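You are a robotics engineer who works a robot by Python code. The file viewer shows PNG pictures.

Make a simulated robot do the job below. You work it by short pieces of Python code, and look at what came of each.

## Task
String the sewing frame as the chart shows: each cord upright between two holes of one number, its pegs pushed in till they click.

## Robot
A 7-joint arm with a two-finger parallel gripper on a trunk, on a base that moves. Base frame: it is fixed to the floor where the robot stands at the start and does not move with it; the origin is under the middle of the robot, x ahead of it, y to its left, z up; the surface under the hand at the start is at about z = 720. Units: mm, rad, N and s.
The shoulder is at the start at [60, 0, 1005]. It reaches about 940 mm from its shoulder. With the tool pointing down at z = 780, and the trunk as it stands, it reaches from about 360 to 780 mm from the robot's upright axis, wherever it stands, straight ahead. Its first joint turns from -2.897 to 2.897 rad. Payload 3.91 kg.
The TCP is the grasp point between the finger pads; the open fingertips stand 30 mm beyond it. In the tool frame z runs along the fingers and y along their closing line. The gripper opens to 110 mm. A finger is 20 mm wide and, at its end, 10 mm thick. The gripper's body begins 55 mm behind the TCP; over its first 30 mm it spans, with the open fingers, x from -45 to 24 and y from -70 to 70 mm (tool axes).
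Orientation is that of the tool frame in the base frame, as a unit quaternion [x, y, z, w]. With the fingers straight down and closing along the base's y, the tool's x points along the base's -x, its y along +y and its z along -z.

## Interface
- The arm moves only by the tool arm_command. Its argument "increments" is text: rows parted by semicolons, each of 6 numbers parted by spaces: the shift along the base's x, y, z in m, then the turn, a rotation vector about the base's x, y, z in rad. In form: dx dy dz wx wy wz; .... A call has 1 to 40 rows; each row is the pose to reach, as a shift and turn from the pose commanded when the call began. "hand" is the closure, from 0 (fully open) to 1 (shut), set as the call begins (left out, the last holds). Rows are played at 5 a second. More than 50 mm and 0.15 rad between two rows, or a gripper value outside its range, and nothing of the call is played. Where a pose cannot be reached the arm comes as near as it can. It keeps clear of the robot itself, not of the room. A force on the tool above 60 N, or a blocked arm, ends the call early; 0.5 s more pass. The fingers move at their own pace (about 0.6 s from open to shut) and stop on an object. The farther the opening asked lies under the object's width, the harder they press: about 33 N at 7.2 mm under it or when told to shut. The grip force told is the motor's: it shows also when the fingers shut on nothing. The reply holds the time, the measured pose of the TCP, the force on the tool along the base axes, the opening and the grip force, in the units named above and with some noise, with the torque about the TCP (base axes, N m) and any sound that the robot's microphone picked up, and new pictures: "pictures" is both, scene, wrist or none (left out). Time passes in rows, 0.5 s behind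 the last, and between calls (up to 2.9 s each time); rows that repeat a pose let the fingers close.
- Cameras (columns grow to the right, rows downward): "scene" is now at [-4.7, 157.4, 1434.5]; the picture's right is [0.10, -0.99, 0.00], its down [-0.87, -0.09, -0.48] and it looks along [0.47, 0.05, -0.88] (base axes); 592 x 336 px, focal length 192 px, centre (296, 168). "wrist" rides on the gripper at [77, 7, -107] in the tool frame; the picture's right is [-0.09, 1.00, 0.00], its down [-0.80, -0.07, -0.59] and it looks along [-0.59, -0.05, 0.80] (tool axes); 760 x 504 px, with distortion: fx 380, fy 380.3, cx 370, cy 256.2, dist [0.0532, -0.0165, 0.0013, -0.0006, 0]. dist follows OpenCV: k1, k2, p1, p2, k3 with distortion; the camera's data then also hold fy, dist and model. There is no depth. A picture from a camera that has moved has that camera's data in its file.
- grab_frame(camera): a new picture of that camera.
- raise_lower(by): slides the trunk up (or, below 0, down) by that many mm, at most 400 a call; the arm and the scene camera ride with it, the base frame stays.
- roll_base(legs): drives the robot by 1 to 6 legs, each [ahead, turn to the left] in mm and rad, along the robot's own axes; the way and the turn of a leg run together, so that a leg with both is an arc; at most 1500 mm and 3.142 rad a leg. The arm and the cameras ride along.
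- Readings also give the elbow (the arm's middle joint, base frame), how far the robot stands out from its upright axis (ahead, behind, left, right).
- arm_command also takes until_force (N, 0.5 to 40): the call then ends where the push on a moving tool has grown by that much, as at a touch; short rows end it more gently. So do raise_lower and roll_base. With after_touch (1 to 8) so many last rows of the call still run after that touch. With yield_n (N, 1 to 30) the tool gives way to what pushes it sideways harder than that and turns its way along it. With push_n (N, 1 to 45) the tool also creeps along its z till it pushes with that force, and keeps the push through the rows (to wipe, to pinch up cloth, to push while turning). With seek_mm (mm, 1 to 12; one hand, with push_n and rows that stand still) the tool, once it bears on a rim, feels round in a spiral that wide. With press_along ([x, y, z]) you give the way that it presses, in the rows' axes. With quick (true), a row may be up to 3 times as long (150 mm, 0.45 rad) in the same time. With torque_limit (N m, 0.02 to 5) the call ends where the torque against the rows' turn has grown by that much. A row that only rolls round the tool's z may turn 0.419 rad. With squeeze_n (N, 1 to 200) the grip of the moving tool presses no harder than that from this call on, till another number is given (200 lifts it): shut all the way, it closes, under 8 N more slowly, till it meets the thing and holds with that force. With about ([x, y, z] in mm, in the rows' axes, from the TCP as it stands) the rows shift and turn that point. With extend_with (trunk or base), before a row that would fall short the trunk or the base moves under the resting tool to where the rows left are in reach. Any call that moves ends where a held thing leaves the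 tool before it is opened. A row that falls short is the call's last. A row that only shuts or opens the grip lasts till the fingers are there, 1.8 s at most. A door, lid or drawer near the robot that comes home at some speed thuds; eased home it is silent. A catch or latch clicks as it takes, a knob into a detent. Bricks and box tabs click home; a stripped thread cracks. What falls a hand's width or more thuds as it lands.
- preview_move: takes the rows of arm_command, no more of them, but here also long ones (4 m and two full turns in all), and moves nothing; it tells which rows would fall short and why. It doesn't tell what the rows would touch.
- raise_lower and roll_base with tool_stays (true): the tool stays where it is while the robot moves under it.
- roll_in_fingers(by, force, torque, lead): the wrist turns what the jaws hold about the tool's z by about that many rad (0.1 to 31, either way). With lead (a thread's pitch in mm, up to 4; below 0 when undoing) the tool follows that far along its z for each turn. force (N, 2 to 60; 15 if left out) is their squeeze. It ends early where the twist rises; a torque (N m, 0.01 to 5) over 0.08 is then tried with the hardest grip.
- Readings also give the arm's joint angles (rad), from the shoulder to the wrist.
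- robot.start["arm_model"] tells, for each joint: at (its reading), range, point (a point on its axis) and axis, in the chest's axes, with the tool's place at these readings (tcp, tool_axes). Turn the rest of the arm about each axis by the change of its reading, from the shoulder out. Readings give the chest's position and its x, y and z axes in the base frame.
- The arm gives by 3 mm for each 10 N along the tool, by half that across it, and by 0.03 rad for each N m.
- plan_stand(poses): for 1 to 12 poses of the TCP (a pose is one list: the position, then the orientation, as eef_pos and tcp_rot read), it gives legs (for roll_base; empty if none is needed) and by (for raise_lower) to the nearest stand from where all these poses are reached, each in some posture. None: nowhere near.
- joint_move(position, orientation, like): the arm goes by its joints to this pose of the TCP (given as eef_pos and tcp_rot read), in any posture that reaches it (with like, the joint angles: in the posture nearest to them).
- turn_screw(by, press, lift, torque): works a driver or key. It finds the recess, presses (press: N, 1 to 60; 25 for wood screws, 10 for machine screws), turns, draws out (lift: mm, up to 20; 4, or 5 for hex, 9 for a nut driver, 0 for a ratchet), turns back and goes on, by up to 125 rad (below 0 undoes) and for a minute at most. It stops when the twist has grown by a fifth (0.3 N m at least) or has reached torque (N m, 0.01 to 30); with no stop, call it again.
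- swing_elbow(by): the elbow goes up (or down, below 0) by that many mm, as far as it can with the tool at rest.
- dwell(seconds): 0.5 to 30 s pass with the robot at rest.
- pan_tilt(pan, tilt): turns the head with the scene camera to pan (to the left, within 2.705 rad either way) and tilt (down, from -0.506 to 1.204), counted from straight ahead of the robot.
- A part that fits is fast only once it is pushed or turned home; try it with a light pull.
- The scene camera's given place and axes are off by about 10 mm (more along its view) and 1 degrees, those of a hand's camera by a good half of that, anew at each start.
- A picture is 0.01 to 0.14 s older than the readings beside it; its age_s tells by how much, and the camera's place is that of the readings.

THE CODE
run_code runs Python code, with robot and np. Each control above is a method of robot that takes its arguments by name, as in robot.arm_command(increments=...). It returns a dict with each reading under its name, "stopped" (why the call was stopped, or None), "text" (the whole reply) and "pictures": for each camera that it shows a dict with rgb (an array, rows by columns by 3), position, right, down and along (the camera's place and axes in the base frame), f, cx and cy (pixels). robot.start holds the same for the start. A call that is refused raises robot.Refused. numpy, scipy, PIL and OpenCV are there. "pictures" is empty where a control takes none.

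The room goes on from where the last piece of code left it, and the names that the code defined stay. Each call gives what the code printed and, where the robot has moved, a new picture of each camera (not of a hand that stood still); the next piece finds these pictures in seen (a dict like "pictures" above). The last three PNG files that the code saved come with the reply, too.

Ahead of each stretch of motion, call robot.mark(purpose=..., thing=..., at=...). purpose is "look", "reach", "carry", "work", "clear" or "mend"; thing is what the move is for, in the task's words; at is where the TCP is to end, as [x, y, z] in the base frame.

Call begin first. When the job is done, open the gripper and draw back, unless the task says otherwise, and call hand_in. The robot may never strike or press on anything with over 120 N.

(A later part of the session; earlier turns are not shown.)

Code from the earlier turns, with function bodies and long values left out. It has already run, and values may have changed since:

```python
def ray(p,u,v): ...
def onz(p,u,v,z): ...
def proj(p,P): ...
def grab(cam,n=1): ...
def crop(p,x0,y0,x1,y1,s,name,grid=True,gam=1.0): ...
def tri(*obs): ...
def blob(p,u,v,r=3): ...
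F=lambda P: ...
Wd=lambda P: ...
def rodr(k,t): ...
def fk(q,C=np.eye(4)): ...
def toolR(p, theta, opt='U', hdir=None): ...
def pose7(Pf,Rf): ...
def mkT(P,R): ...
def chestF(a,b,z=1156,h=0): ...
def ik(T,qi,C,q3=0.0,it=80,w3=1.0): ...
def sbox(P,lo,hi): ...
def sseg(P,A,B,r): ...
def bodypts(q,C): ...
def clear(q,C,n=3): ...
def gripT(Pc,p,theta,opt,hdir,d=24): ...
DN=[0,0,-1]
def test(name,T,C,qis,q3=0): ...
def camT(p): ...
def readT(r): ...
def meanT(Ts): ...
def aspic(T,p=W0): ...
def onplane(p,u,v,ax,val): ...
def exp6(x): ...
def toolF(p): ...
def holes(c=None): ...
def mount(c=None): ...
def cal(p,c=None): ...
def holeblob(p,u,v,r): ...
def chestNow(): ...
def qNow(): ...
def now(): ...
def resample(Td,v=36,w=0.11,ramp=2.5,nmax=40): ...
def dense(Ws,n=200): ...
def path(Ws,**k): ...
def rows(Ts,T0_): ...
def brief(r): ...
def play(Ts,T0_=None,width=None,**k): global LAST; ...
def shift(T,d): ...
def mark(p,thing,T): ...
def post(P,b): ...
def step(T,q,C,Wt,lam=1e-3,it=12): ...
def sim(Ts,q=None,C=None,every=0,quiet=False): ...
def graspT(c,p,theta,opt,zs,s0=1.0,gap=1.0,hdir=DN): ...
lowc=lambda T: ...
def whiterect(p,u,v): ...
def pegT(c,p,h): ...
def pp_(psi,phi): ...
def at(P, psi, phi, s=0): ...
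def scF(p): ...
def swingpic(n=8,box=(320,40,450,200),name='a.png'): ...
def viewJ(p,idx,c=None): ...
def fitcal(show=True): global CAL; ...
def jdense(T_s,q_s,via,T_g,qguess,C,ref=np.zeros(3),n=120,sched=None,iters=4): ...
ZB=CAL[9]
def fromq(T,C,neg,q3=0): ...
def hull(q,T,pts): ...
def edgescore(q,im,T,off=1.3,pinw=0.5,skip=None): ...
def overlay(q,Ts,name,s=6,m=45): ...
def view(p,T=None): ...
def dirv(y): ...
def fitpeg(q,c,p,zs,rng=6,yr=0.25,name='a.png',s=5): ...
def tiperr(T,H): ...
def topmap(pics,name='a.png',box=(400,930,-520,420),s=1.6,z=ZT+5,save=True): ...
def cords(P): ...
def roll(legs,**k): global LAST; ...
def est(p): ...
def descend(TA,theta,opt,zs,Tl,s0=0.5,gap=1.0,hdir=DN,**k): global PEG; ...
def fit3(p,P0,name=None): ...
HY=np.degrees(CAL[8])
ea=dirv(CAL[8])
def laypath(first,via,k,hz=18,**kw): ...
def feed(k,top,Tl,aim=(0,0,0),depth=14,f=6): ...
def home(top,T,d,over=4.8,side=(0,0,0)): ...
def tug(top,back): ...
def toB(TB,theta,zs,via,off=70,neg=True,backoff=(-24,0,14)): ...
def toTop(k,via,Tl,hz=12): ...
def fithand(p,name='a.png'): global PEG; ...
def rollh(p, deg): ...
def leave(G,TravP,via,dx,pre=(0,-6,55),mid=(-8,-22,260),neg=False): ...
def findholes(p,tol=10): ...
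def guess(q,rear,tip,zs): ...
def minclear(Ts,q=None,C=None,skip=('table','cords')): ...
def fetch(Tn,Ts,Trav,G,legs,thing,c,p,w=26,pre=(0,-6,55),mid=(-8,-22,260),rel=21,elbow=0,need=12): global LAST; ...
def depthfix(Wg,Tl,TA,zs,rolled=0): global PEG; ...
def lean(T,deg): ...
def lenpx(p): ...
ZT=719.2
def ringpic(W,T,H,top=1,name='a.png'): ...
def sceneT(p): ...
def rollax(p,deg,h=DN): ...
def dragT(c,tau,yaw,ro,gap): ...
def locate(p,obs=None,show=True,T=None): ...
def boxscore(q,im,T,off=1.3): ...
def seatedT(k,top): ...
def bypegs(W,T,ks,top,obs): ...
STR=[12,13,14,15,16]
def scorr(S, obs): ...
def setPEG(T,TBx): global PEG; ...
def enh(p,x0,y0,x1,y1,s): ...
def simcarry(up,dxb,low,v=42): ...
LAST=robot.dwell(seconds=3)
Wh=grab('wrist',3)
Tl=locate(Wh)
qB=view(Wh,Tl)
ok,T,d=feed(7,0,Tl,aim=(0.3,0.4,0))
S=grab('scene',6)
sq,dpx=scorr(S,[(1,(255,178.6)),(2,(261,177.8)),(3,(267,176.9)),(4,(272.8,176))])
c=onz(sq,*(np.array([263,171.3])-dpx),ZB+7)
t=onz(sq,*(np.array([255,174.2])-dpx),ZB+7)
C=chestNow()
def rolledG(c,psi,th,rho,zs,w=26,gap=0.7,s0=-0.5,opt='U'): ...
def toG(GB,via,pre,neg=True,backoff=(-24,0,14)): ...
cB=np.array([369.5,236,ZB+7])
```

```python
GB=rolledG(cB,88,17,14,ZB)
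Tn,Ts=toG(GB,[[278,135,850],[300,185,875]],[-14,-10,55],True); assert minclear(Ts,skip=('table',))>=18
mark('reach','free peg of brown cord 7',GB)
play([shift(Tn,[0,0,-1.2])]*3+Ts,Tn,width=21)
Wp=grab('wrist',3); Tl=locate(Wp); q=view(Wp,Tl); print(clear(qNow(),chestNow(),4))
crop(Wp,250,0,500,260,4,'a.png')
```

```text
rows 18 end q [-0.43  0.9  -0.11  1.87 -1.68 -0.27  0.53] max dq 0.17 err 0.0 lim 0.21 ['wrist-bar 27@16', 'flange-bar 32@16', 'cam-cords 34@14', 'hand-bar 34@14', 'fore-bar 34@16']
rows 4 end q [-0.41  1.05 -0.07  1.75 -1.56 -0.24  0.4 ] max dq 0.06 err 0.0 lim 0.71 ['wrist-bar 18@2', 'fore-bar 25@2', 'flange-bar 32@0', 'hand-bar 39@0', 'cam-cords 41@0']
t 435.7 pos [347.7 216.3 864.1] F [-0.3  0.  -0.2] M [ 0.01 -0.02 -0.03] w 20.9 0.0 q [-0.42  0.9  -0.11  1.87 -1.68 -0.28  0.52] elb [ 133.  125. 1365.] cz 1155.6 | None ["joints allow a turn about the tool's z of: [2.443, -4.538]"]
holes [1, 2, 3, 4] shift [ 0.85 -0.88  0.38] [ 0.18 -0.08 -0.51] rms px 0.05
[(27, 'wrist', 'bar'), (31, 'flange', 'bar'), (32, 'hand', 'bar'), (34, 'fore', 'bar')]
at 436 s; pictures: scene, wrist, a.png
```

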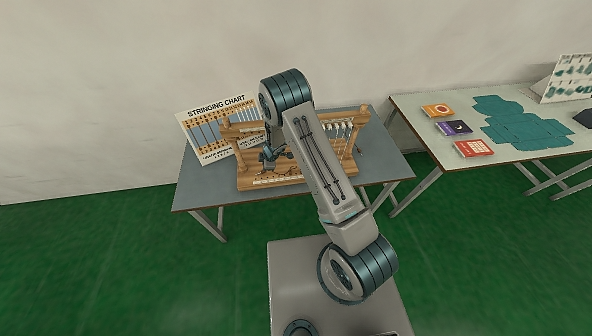

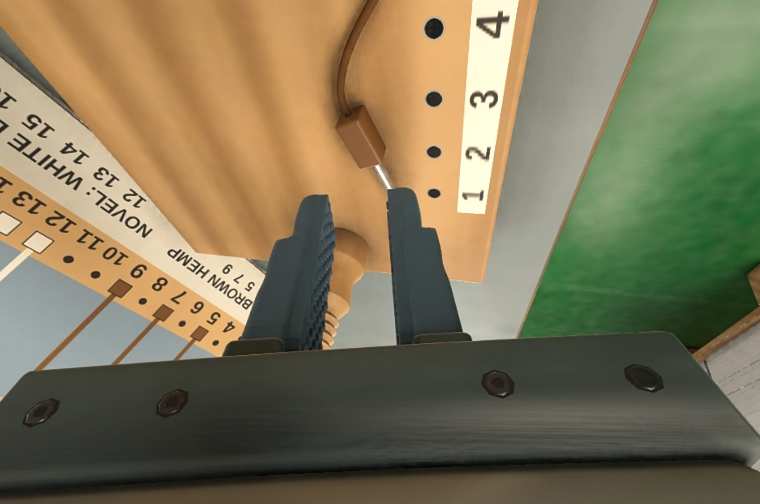

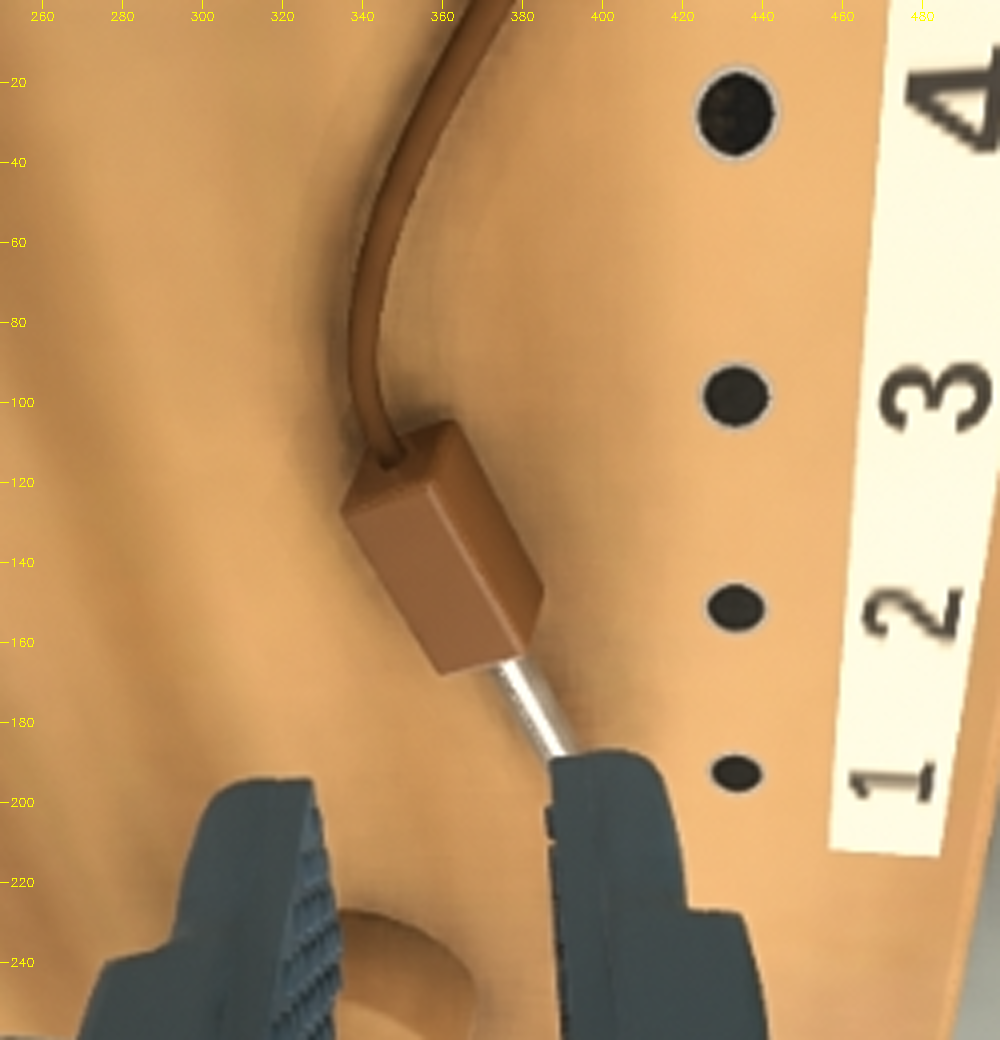

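```python
top=np.array([onz(q,u,v,ZB+14) for u,v in [(334.5,127.5),(357,120),(380.5,163.5),(359.5,168.5)]]); print(top.round(1))
c_=top.mean(0)-[0,0,7]; p_=(top[2]+top[3]-top[0]-top[1]); p_/=np.linalg.norm(p_); print(c_,np.degrees(np.arctan2(p_[1],p_[0])))
TB=pegT(c_,p_,DN); overlay(q,[TB],'a.png',6)
```

```text
[[381.3 225.3 783.2]
 [369.4 220.9 783.2]
 [360.7 246.1 783.2]
 [372.6 250.2 783.2]]
[371.   235.62 776.17] 109.2121262168592
at 436 s; pictures: a.png
```

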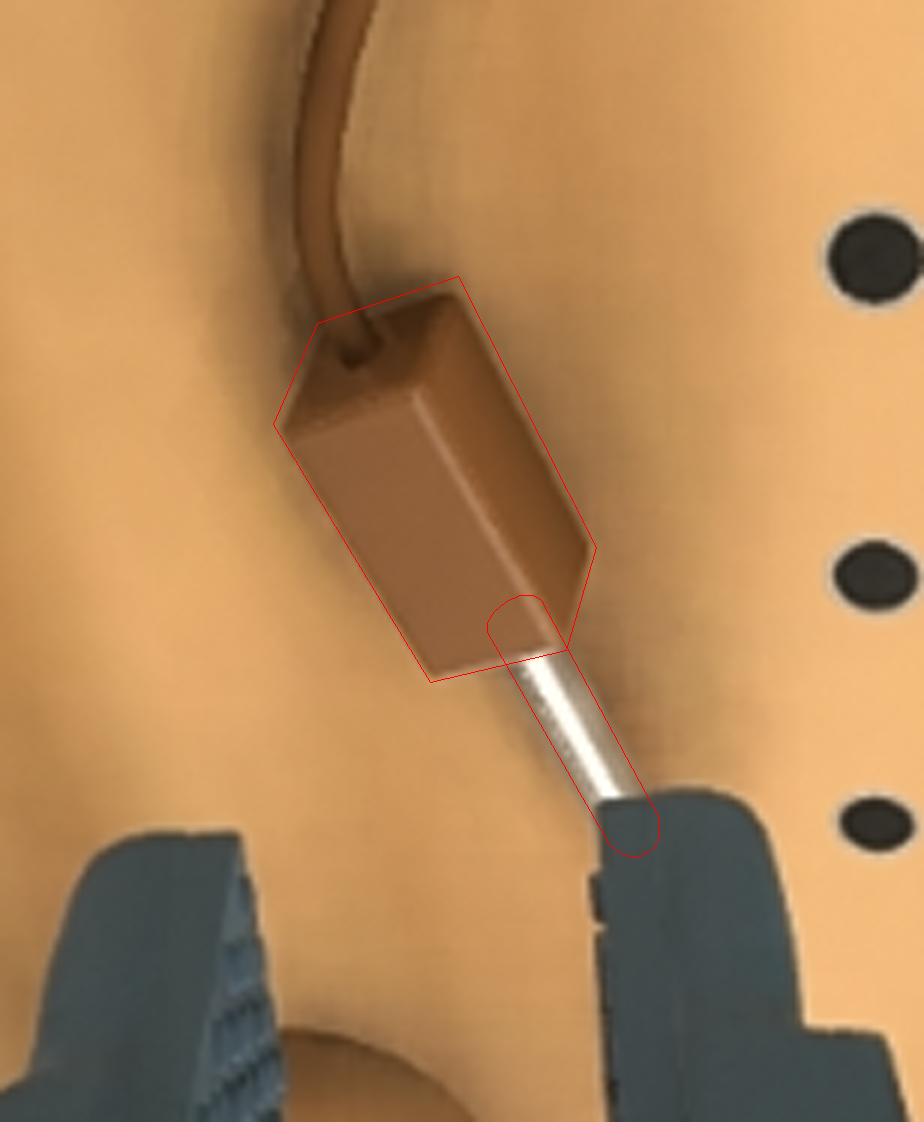

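```python
for psi,th,rho in ((104,6,18),(100,8,17),(100,6,17),(97,8,16),(97,5,16),(100,4,16.5)):
    G=rolledG(c_,psi,th,rho,ZB,w=24,gap=0.6,s0=-0.5); Ts=path([Tl,shift(G,[-3,-1,20]),G],ramp=3); print(psi,th,rho,((G@[0,0,30,1])[:3]-[0,0,ZB]).round(1)); sim(Ts)
```

```text
104 6 18 [370.8 235.1   8.4]
rows 6 end q [-0.47  1.05 -0.09  1.74 -1.81 -0.12  0.43] max dq 0.07 err 0.0 lim 0.7 ['wrist-bar 22@4', 'flange-bar 29@1', 'fore-bar 29@4', 'hand-bar 31@0', 'cam-cords 39@0']
100 8 17 [370.8 235.1   8.4]
rows 6 end q [-0.48  1.05 -0.11  1.73 -1.81 -0.16  0.5 ] max dq 0.08 err 0.0 lim 0.7 ['wrist-bar 19@3', 'fore-bar 26@3', 'flange-bar 29@1', 'hand-bar 32@0', 'cam-cords 38@0']
100 6 17 [370.9 235.1   8. ]
rows 6 end q [-0.52  1.05 -0.15  1.73 -1.89 -0.16  0.62] max dq 0.11 err 0.0 lim 0.7 ['wrist-bar 21@3', 'fore-bar 28@3', 'flange-bar 29@1', 'hand-bar 32@0', 'cam-cords 39@0']
97 8 16 [370.9 235.1   8. ]
rows 5 end q [-0.52  1.05 -0.15  1.72 -1.88 -0.18  0.66] max dq 0.11 err 0.0 lim 0.7 ['wrist-bar 17@3', 'fore-bar 24@3', 'flange-bar 28@1', 'hand-bar 32@0', 'cam-cords 39@0']
97 5 16 [371.1 235.1   7.5]
rows 6 end q [-0.59  1.06 -0.22  1.71 -1.99 -0.19  0.82] max dq 0.15 err 0.0 lim 0.7 ['wrist-bar 19@3', 'fore-bar 26@3', 'flange-bar 29@1', 'hand-bar 32@0', 'cam-cords 39@0']
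100 4 16.5 [371.1 235.1   7.5]
rows 6 end q [-0.59  1.06 -0.22  1.71 -1.99 -0.18  0.77] max dq 0.14 err 0.0 lim 0.7 ['wrist-bar 20@4', 'fore-bar 27@4', 'flange-bar 29@1', 'hand-bar 31@0', 'cam-cords 39@0']
at 436 s; pictures: none, as the robot has not moved
```

```python
G=rolledG(c_,101,6,16.3,ZB,w=24,gap=0.6,s0=-0.5); Ts=path([Tl,shift(G,[-2,-1,20]),G],ramp=3); sim(Ts); assert minclear(Ts)>=15
play(Ts,Tl,width=24.5)
Wg=grab('wrist',3); Tl=locate(Wg); print('err',Tl[:3,3]-G[:3,3],'tip centre',(Tl@[0,0,30,1])[:3]-[0,0,ZB]); print(clear(qNow(),chestNow(),3))
overlay(view(Wg,Tl),[TB],'a.png',6)
```

```text
rows 6 end q [-0.54  1.06 -0.17  1.72 -1.94 -0.19  0.66] max dq 0.12 err 0.0 lim 0.7 ['wrist-bar 16@3', 'fore-bar 23@3', 'flange-bar 26@2', 'hand-bar 31@0', 'cam-cords 39@0']
t 437.4 pos [362.5 233.6 807.4] F [-0.7  0.4  0.3] M [0.01 0.03 0.01] w 24.9 0.1 q [-0.58  1.06 -0.21  1.72 -1.86 -0.21  0.61] elb [ 136.  183. 1311.] cz 1155.6 | None ["joints allow a turn about the tool's z of: [2.443, -4.363]"]
holes [3, 4] shift [ 0.44 -1.68  0.65] [-0.23 -0.94 -3.2 ] rms px 0.78
err [-0.21  1.29  2.  ] tip centre [370.98 236.29   9.8 ]
[(20, 'wrist', 'bar'), (27, 'fore', 'bar'), (34, 'flange', 'bar')]
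at 437 s; pictures: scene, wrist, a.png
```

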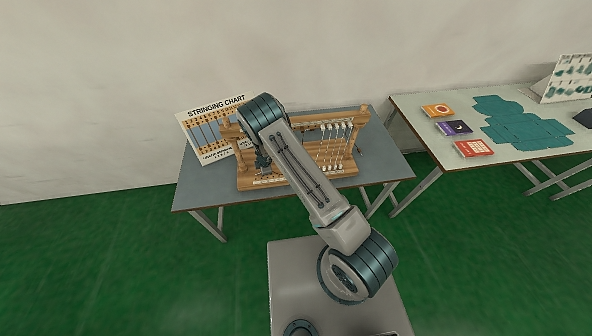

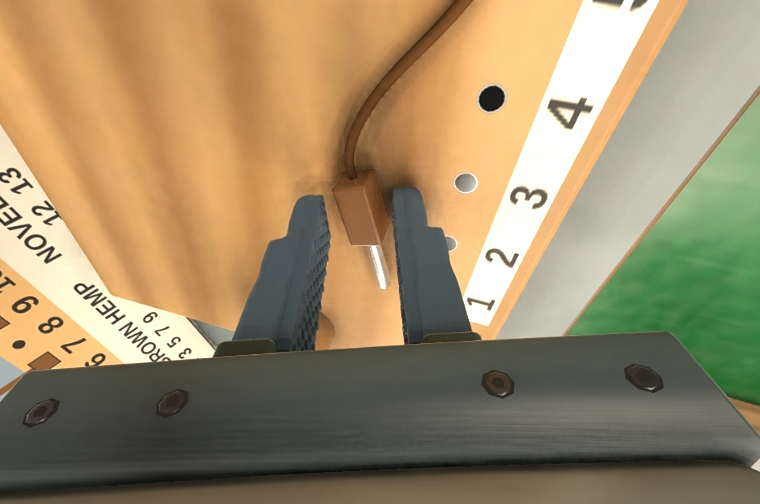

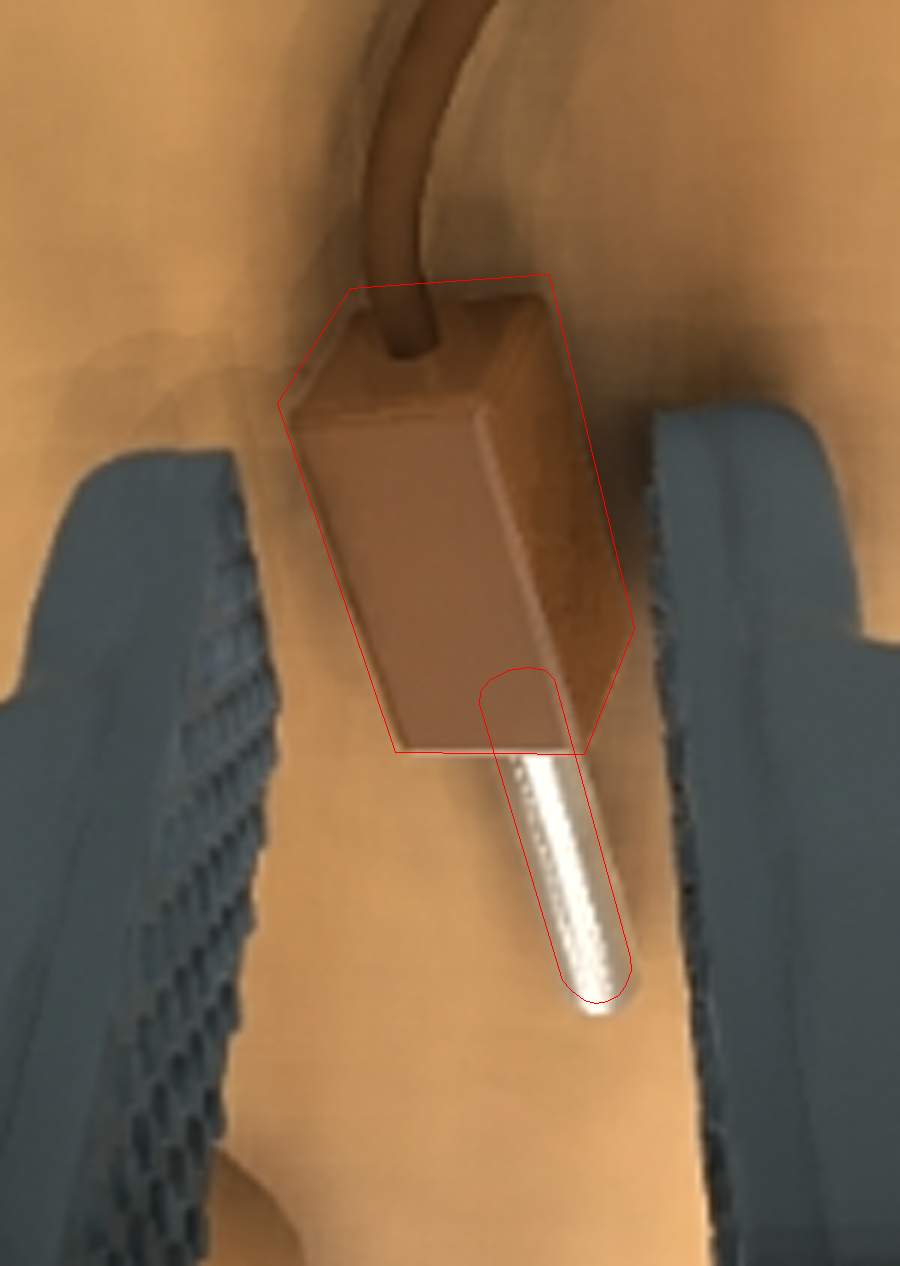

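```python
T1=shift(Tl,[0,-0.3,-2.6]); play([T1,T1],Tl)
Wg=grab('wrist',3); T1m=locate(Wg); print('tip centre',(T1m@[0,0,30,1])[:3]-[0,0,ZB])
play([T1m]*3,T1m,width=0)
Wc=grab('wrist',4); Tl=locate(Wc)
th=np.radians(6); PEG=pegT([0,0.0,28.6],[-np.cos(th),0,np.sin(th)],[np.sin(th),0,np.cos(th)])
fithand(Wc); P3=fit3(Wc,PEG,name='a.png'); print(P3[:3,3],(Tl@P3)[:3,3]-[0,0,ZB])
```

```text
t 437.8 pos [361.7 234.6 805.5] F [ 0.4 -0.9  3.2] M [-0.03  0.06  0.01] w 25.0 0.1 q [-0.57  1.06 -0.21  1.72 -1.85 -0.2   0.6 ] elb [ 139.  183. 1311.] cz 1155.7 | None ["joints allow a turn about the tool's z of: [2.443, -4.363]"]
holes [3, 4] shift [ 1.19 -1.92  0.24] [-0.1  -0.9  -3.46] rms px 0.76
tip centre [370.81 236.16   8.28]
t 438.8 pos [361.8 234.1 805.4] F [-0.2  0.2  1.7] M [ 0.03 -0.01 -0.01] w 13.0 33.4 q [-0.57  1.06 -0.2   1.72 -1.85 -0.2   0.6 ] elb [ 142.  177. 1311.] cz 1155.6 | None ['mean force: [0.01, 0.0, 3.03]', "joints allow a turn about the tool's z of: [2.443, -4.363]"]
holes [2, 3, 4] shift [ 1.09 -1.89  0.14] [-0.04 -0.49 -1.83] rms px 0.66
in hand along, side [-0.3 -0.9] 12.4
fit3 along,side,depth [-0.32 -0.52 -0.93] 13.0
[ 0.52  1.42 27.61] [369.24 234.56   9.77]
at 439 s; pictures: scene, wrist, a.png
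```

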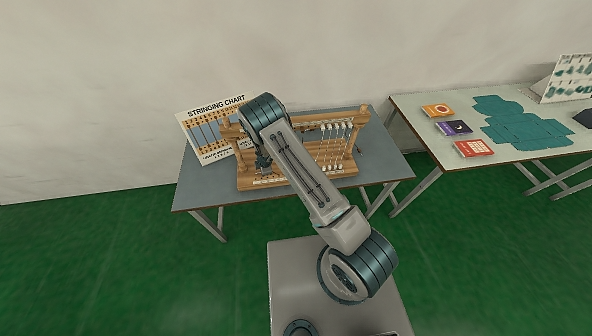

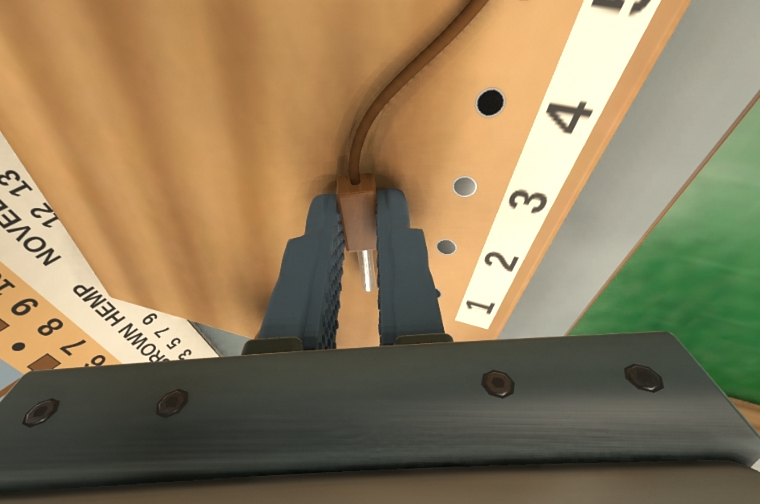

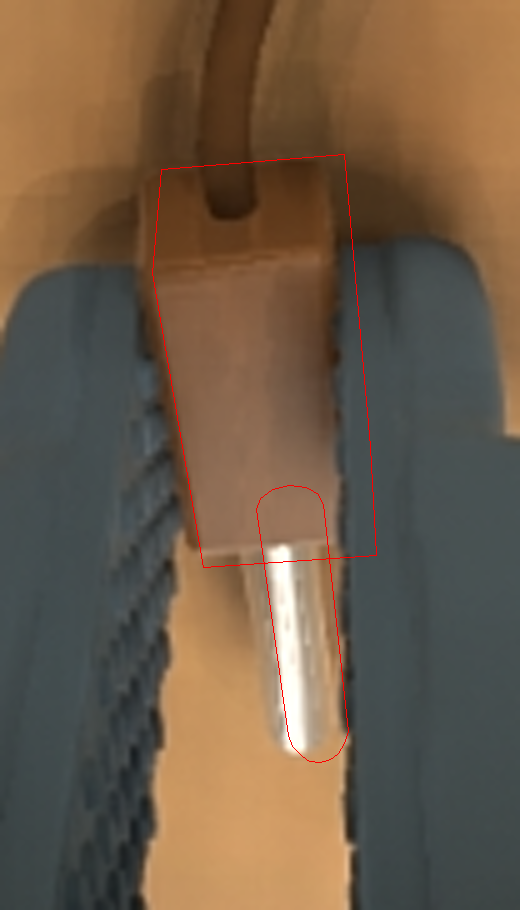

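```python
PEG=pegT([-0.3,0.25,29.0],[-np.cos(th),0,np.sin(th)],[np.sin(th),0,np.cos(th)])
Ts=toTop(7,[[340,210,825],[308,150,925],[310,108,1015]],Tl); mc=minclear(Ts,skip=('table',)); print(mc); assert mc>=14
mark('carry','brown cord peg to top hole 7',at(holes()[22],HY,0,14))
play(Ts,Tl)
Wh=grab('wrist',4); Tl=locate(Wh); H=holes()[22]; fithand(Wh); P3=fit3(Wh,PEG,name='c.png'); print(PEG[:3,3],tiperr(Tl,H)); ringpic(Wh,Tl,H,name='b.png')
```

```text
rows 19 end q [-0.05  0.44  0.21  1.88 -0.16  0.73  0.32] max dq 0.13 err 0.1 lim 0.48 ['wrist-bar 19@0', 'fore-bar 26@0', 'flange-bar 32@1', 'hand-bar 35@11', 'hand-postL 48@0']
max cord span 248.0
19
t 443.0 pos [ 327.   101.1 1071.3] F [ 1.2 -0.4 -0.1] M [0.02 0.01 0.04] w 13.0 33.2 q [ 0.12  0.46  0.43  1.89 -0.32  0.74  0.46] elb [  43.   -9. 1484.] cz 1156.5 | None ["joints allow a turn about the tool's z of: [3.665, -4.014]"]
holes [1, 2, 3, 4, 5, 6, 8, 10, 11, 2, 3, 4, 5, 10, 11] shift [ 0.05 -0.83  0.22] [ 0.01  0.16 -0.74] rms px 0.07
in hand along, side [-0.3 -0. ] 12.13
fit3 along,side,depth [1.27 0.15 1.82] 12.4
[-0.    0.25 28.97] [-12.31   1.03  -1.66]
origin 339 274 hole px [[369.93 309.85]]
at 443 s; pictures: scene, wrist, a.png, c.png, b.png
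```

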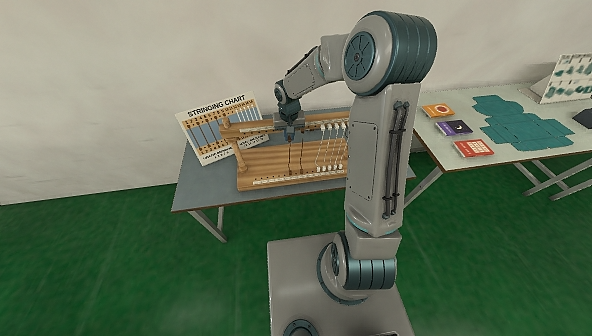

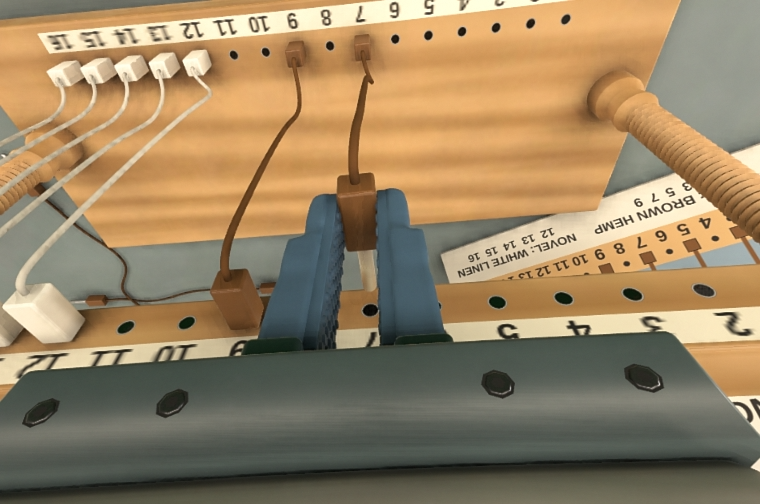

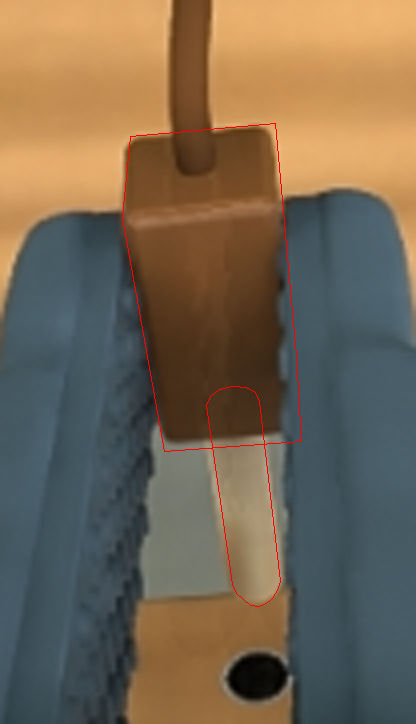

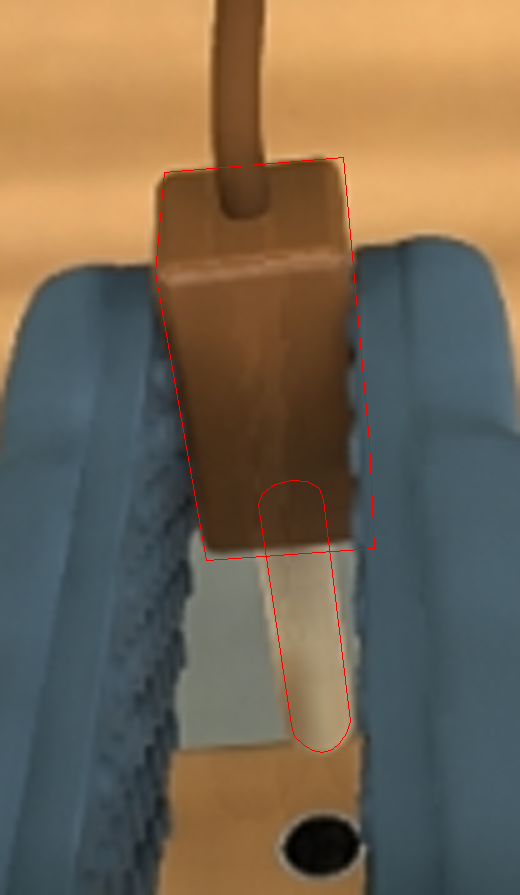

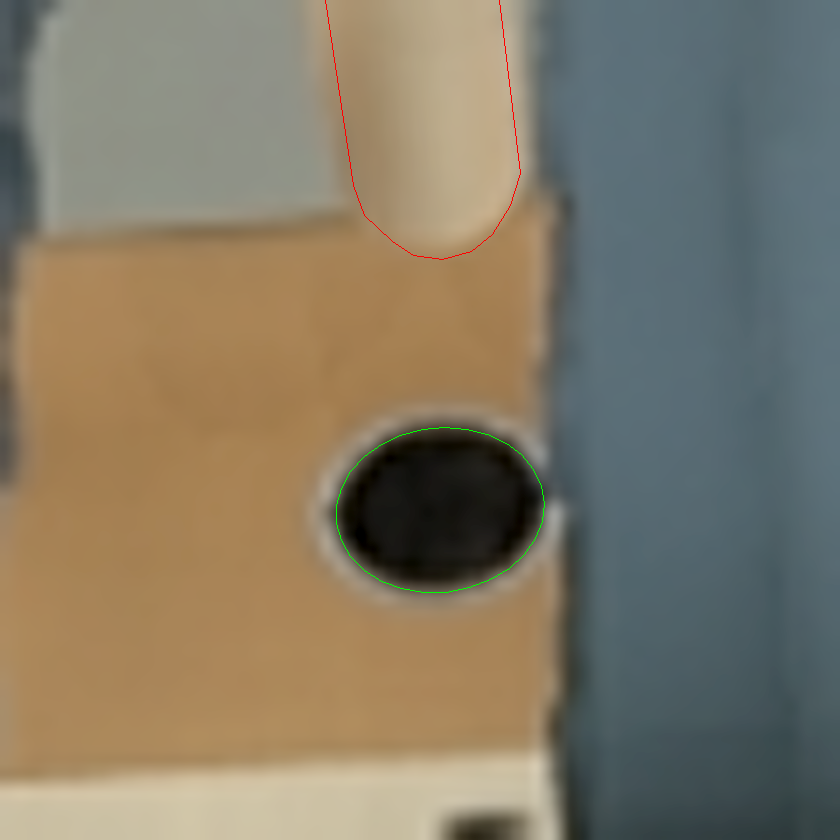

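```python
V7=view(Wh,Tl)
PEG=PEG@exp6([0.6,-0.15,0.9,0,0,0])
mark('work','brown cord peg into top hole 7',at(holes()[22]+ea*29.7,HY,0,43.7))
ok,T,d=feed(7,1,Tl,aim=(0,0.6,0.5))
if ok:
    home(1,T,d,over=4.5)
    if 'snap' in LAST['text']:
        Fx=abs(LAST['force'][0]) if 'force' in LAST else 10; print(Fx)
        tug(1,float(np.clip((Fx+5)/2,7,11)))
```

```text
t 445.1 pos [ 351.3   99.  1074.4] F [-3.4  1.  -1.6] M [0.   0.11 0.  ] w 13.0 32.7 q [ 0.12  0.52  0.42  1.79 -0.32  0.8   0.44] elb [  58.  -10. 1471.] cz 1156.5 | None ["joints allow a turn about the tool's z of: [3.665, -4.014]"]
holes [5, 6, 8, 10, 11, 2, 3, 4, 5, 10, 11] shift [-0.32 -0.77 -0.24] [-0.36  1.73 -0.03] rms px 0.08
tip [11.91  0.6   0.14]
t 447.1 pos [ 370.6  100.1 1074.2] F [-9.8  0.6 -1.5] M [-0.01  0.21  0.  ] w 12.9 33.0 q [ 0.11  0.56  0.42  1.72 -0.32  0.83  0.42] elb [  71.  -13. 1457.] cz 1156.2 | None ["joints allow a turn about the tool's z of: [3.665, -4.014]", 'heard: snap']
10
t 447.8 pos [ 370.2  100.  1073.9] F [ 4.2  1.2 -2.6] M [0.05 0.01 0.02] w 12.9 33.2 q [ 0.11  0.55  0.42  1.74 -0.32  0.81  0.42] elb [  69.  -13. 1464.] cz 1156.6 | None ["joints allow a turn about the tool's z of: [3.665, -4.014]"]
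at 448 s; pictures: scene, wrist
```

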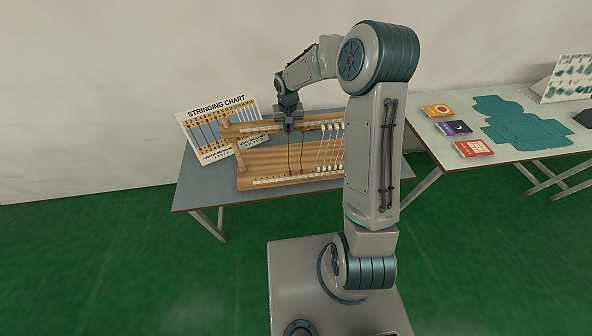

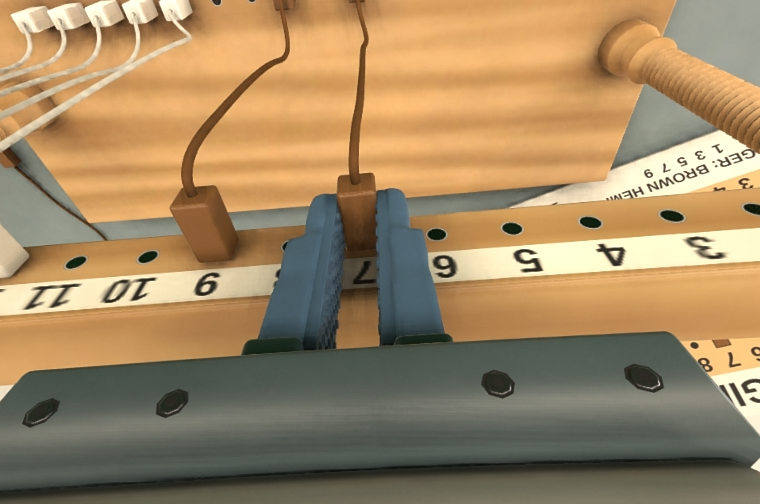

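```python
STR.append(7)
topmap([V7],'a.png',box=(420,800,-470,110),s=2.0)
cB=np.array([485.,-340.,ZT+7]); pB=dirv(np.radians(188))
print(chestNow()[:3,3])
for dx in (120,180,240,300):
  for th in (24,):
    G=graspT(cB,pB,th,'D',ZT); print('dx',dx,th)
    try: Tn,Ts,Trav=leave(G,[max(485-dx+15,300),-345,1200],[[328,-60,1170]],dx,pre=(6,0,55),mid=(12,-10,260))
    except Exception as e: print(e)
```

```text
[-219.18    1.38 1156.6 ]
dx 120 24
too many indices for array: array is 0-dimensional, but 1 were indexed
dx 180 24
rows 17 end q [ 0.61  0.82  0.19  0.88 -0.38  1.8  -0.63] max dq 0.12 err 0.0 lim 0.21 ['hand-bar 59@0', 'flange-bar 73@0', 'hand-cords 75@0', 'flange-cords 88@0', 'cam-bar 115@0']
rows 15 end q [ 0.59  1.44  0.14  0.96 -0.45  1.12 -0.42] max dq 0.07 err 0.0 lim 0.22 ['fore-postR -33@14', 'fore-bar -32@14', 'hand-board 16@14', 'upper-postR 20@14', 'upper-bar 39@14']
dx 240 24
rows 17 end q [ 0.63  0.75  0.18  1.   -0.37  1.74 -0.63] max dq 0.11 err 0.0 lim 0.26 ['hand-bar 59@0', 'flange-bar 73@0', 'hand-cords 75@0', 'flange-cords 88@0', 'cam-bar 115@0']
rows 16 end q [ 0.64  1.32  0.11  1.26 -0.48  0.94 -0.38] max dq 0.09 err 0.0 lim 0.27 ['fore-bar 6@15', 'fore-postR 8@15', 'hand-board 16@15', 'upper-postR 37@15', 'cam-bar 48@9']
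dx 300 24
rows 17 end q [ 0.63  0.75  0.18  1.   -0.37  1.74 -0.63] max dq 0.11 err 0.0 lim 0.26 ['hand-bar 59@0', 'flange-bar 73@0', 'hand-cords 75@0', 'flange-cords 88@0', 'cam-bar 115@0']
rows 16 end q [ 0.69  1.24  0.08  1.49 -0.53  0.79 -0.35] max dq 0.14 err 0.0 lim 0.28 ['hand-board 16@15', 'fore-bar 35@15', 'fore-postR 42@15', 'cam-bar 48@10', 'cam-postR 53@10']
at 448 s; pictures: a.png
```

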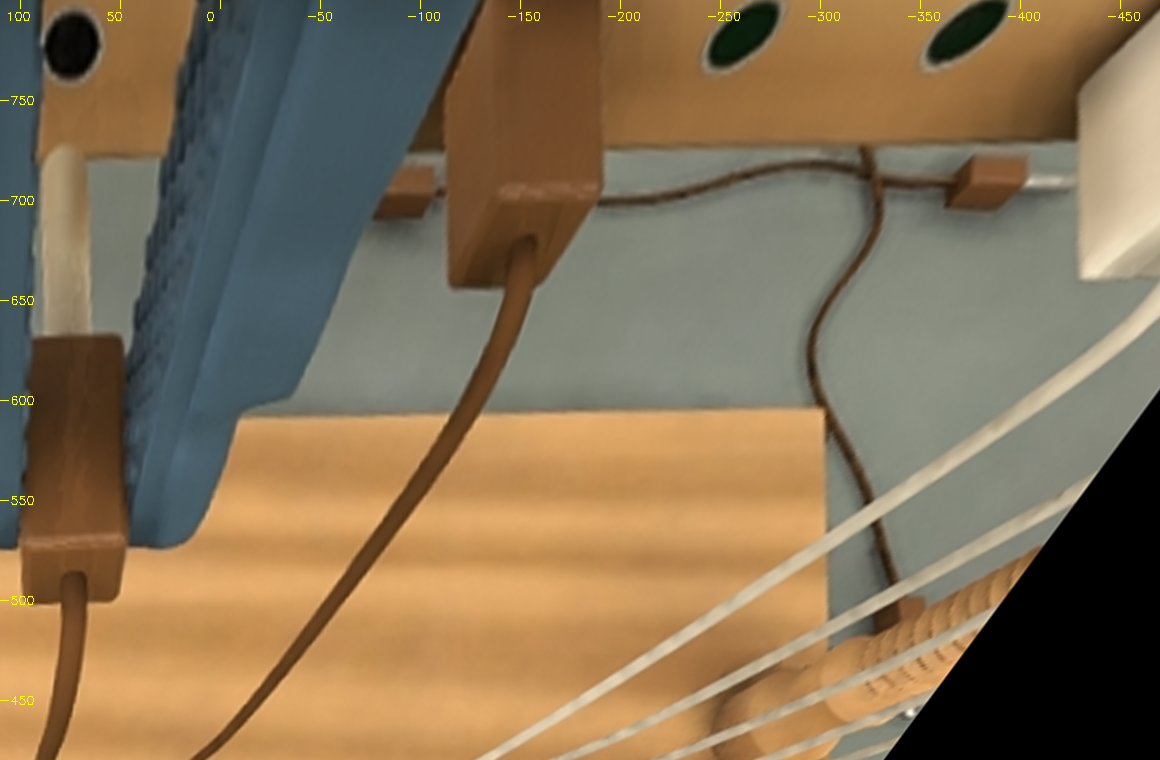

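```python
dx=295; G=graspT(cB,pB,25,'D',ZT)
Tn,Ts,Trav=leave(G,[225,-348,1190],[[320,-60,1160]],dx,pre=(6,0,55),mid=(22,-10,260)); assert minclear(Ts)>=12
Wp,Tl,TA=fetch(Tn,Ts,Trav,G,[[dx,0]],'brown cord for hole 5',cB,pB,w=26,pre=(6,0,55),mid=(22,-10,260))
print(clear(qNow(),chestNow(),4))
```

```text
rows 17 end q [ 0.7   0.57  0.14  1.35 -0.36  1.57 -0.66] max dq 0.08 err 0.0 lim 0.43 ['hand-bar 60@0', 'flange-bar 74@0', 'hand-cords 76@0', 'flange-cords 89@0', 'cam-bar 116@0']
rows 15 end q [ 0.67  1.25  0.07  1.46 -0.51  0.82 -0.36] max dq 0.08 err 0.0 lim 0.44 ['hand-board 15@14', 'fore-bar 35@14', 'fore-postR 40@14', 'cam-bar 52@9', 'upper-postR 53@14']
t 452.3 pos [ 222.3 -347.  1191.4] F [-1.1 -0.8  1. ] M [-0.02 -0.02  0.01] w 20.7 0.0 q [ 0.76  0.56  0.22  1.35 -0.4   1.58 -0.63] elb [  16. -156. 1456.] cz 1156.8 | None ["joints allow a turn about the tool's z of: [4.712, -2.618]"]
t 454.4 pos [ 523.2 -353.8 1193.3] F [-0.4  0.3  0.2] M [ 0.04 -0.02 -0.02] w 20.7 0.1 q [ 0.76  0.56  0.22  1.36 -0.4   1.58 -0.63] elb [ 319. -163. 1458.] cz 1157.3 | None []
base [  83.74   -2.73 1157.3 ] -0.017
rows 12 end q [ 0.71  1.13  0.14  1.56 -0.57  0.88 -0.32] max dq 0.09 err 0.0 lim 0.43 ['cam-bar 54@8', 'fore-bar 55@11', 'cam-postR 58@8', 'fore-postR 60@11', 'hand-board 68@11']
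rows 4 end q [ 0.7   1.25  0.12  1.49 -0.6   0.82 -0.3 ] max dq 0.05 err 0.0 lim 0.81 ['hand-board 15@3', 'fore-bar 37@3', 'fore-postR 45@3', 'upper-postR 54@3', 'flange-board 60@3']
t 457.3 pos [ 503.6 -336.7  804.9] F [ 0.3  0.1 -0.4] M [0.01 0.   0.  ] w 25.9 0.1 q [ 0.68  1.13  0.1   1.56 -0.53  0.86 -0.34] elb [ 423. -230. 1286.] cz 1155.4 | None ["joints allow a turn about the tool's z of: [4.363, -2.967]"]
peg [ 483.22 -339.33  726.2 ] yaw -173.8 score 11.2
[(56, 'fore', 'bar'), (61, 'fore', 'postR'), (65, 'hand', 'board'), (69, 'cam', 'postR')]
at 457 s; pictures: scene, wrist, a.png
```

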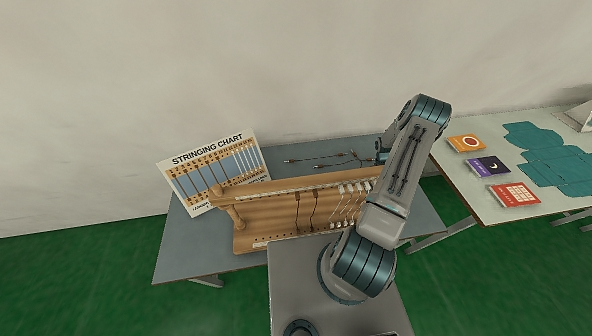

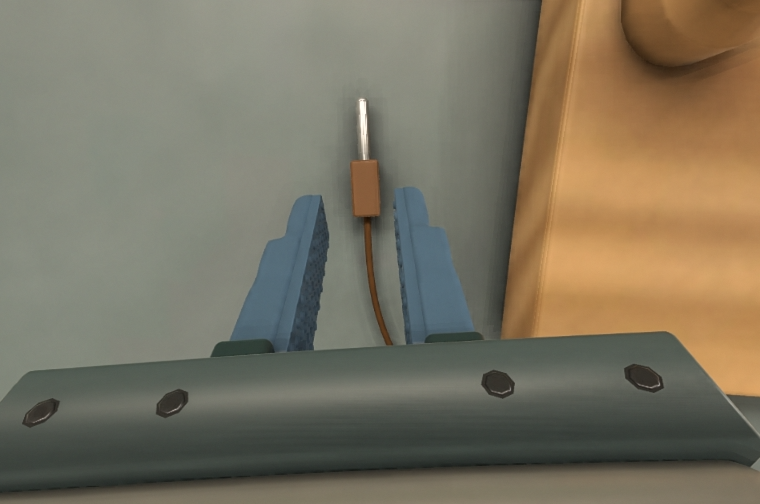

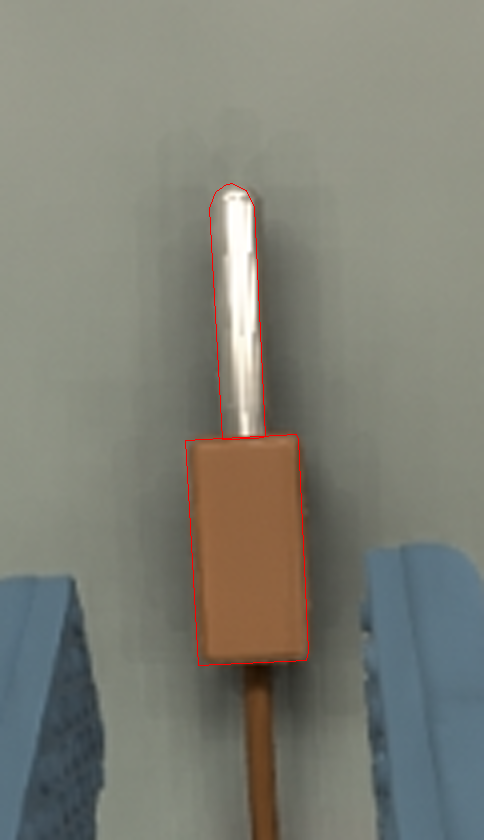

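```python
G=graspT(TA[:3,3],TA[:3,0],26,'D',ZT,s0=0.5); print(minclear(path([Tl,G]))); assert minclear(path([Tl,G]))>=12
Tl,Wg=descend(TA,26,'D',ZT,Tl,gap=0.6,width=28); depthfix(Wg,Tl,TA,ZT)
phi,aa=56,636
up=[Tl,shift(Tl,[4,-1,25]),at([610,-330,890],184,14,-14),at([735,-318,1035],180,42,-14),at([715,-290,1200],180,50,-14),at([672,-120,1390],180,phi,-14),at([660,100,1425],180,phi,-14),at([aa,268,1425],180,phi,-14)]
TsU=resample(dense(up,400),v=43,w=0.13,ramp=5); sim(TsU,every=4); print(minclear(TsU))
```

```text
15
t 458.5 pos [ 495.2 -338.3  754.3] F [ 0.5 -0.1 -0.4] M [-0.01  0.    0.  ] w 27.9 0.0 q [ 0.69  1.25  0.1   1.49 -0.56  0.83 -0.3 ] elb [ 428. -241. 1246.] cz 1157.9 | None ["joints allow a turn about the tool's z of: [4.363, -2.967]"]
err [-0.77 -0.79  2.71] low 3.3
peg [ 483.29 -340.01  726.2 ] yaw -173.6 score 10.22
in hand [-1.4  -0.02 30.04] [ 0.9  -0.    0.44] s0 1.2
peg [ 483.29 -340.01  726.2 ] yaw -173.6 score 10.22
fit3 along,side,depth [-0.11 -0.22  3.54] 14.5
depth fix 1.43 true low 4.72
0 [ 495. -339.  755.] [ 0.69  1.24  0.1   1.49 -0.55  0.83 -0.3 ]
4 [ 527. -338.  835.] [ 0.69  1.09  0.14  1.52 -0.5   0.92 -0.35]
8 [ 644. -328.  960.] [ 0.71  0.9   0.27  1.41 -0.31  0.92 -0.4 ]
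12 [ 710. -312. 1103.] [ 0.78  0.69  0.39  1.43 -0.11  0.77 -0.47]
16 [ 682. -269. 1265.] [ 0.85  0.39  0.46  1.45  0.04  0.92 -0.49]
20 [ 651. -155. 1388.] [ 0.8   0.13  0.52  1.46  0.1   1.07 -0.34]
24 [ 640.   10. 1433.] [ 0.6   0.04  0.68  1.44 -0.06  1.15  0.07]
28 [ 625.  180. 1439.] [ 0.28  0.16  0.9   1.33 -0.42  1.27  0.6 ]
32 [ 611.  267. 1439.] [ 0.03  0.3   0.97  1.2  -0.64  1.41  0.84]
rows 34 end q [ 0.03  0.3   0.97  1.2  -0.65  1.41  0.85] max dq 0.14 err 0.0 lim 0.6 ['hand-board 19@0', 'fore-bar 40@0', 'fore-postR 48@0', 'upper-postR 55@0', 'flange-board 64@0']
19
at 459 s; pictures: scene, wrist, a.png
```

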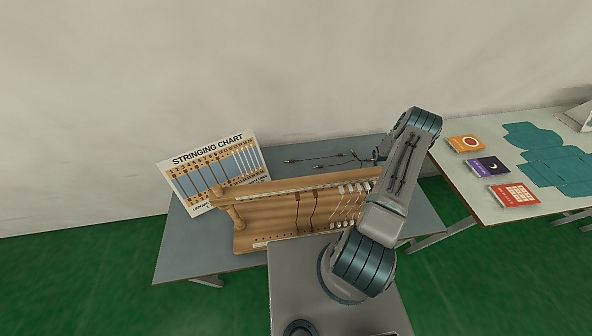

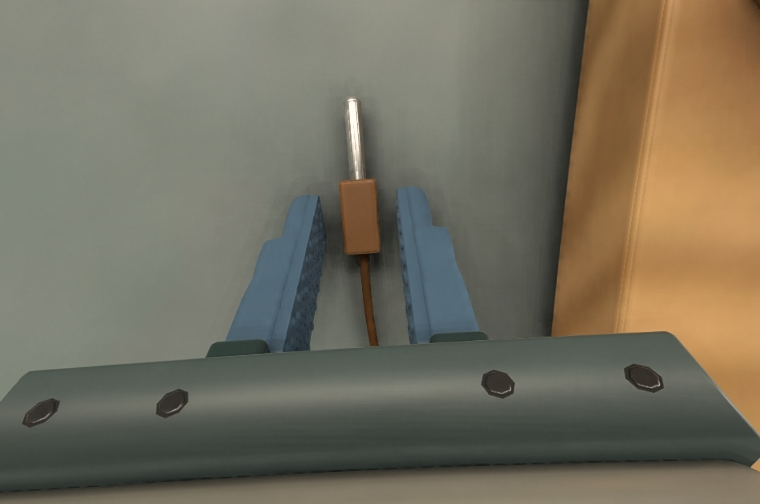

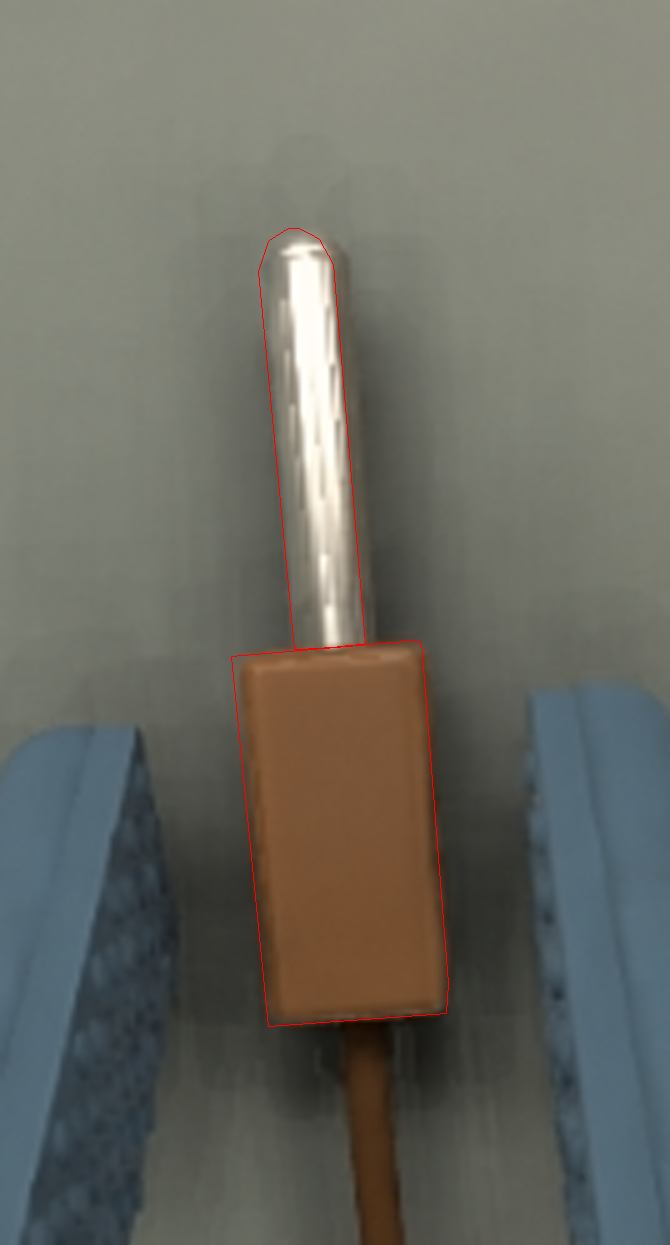

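```python
def refit(Tl,TA,zs,dz):
    global PEG
    T1=shift(Tl,[0,0,-dz]); play([T1,T1],Tl)
    W=grab('wrist',3); T=est(W); print('low',round(lowc(T)-zs,2))
    TB=fitpeg(view(W,T),TA[:3,3],TA[:3,0],zs,rng=3,yr=0); setPEG(T,TB); return T,W
Tl,Wg=refit(Tl,TA,ZT,3.2); depthfix(Wg,Tl,TA,ZT)
```

```text
t 459.0 pos [ 495.4 -338.5  750.6] F [-1.   0.3  1.7] M [-0.04  0.01 -0.05] w 27.9 0.1 q [ 0.69  1.25  0.1   1.48 -0.56  0.83 -0.3 ] elb [ 429. -242. 1240.] cz 1158.0 | None ["joints allow a turn about the tool's z of: [4.363, -2.967]"]
low 0.64
peg [ 482.23 -339.46  726.2 ] yaw -173.6 score 10.63
PEG [ 0.45  0.25 27.99] [ 0.9  -0.    0.44]
peg [ 482.23 -339.46  726.2 ] yaw -173.6 score 10.63
fit3 along,side,depth [-0.1  -0.23  3.68] 15.3
depth fix 1.53 true low 2.16
at 459 s; pictures: scene, wrist, a.png
```

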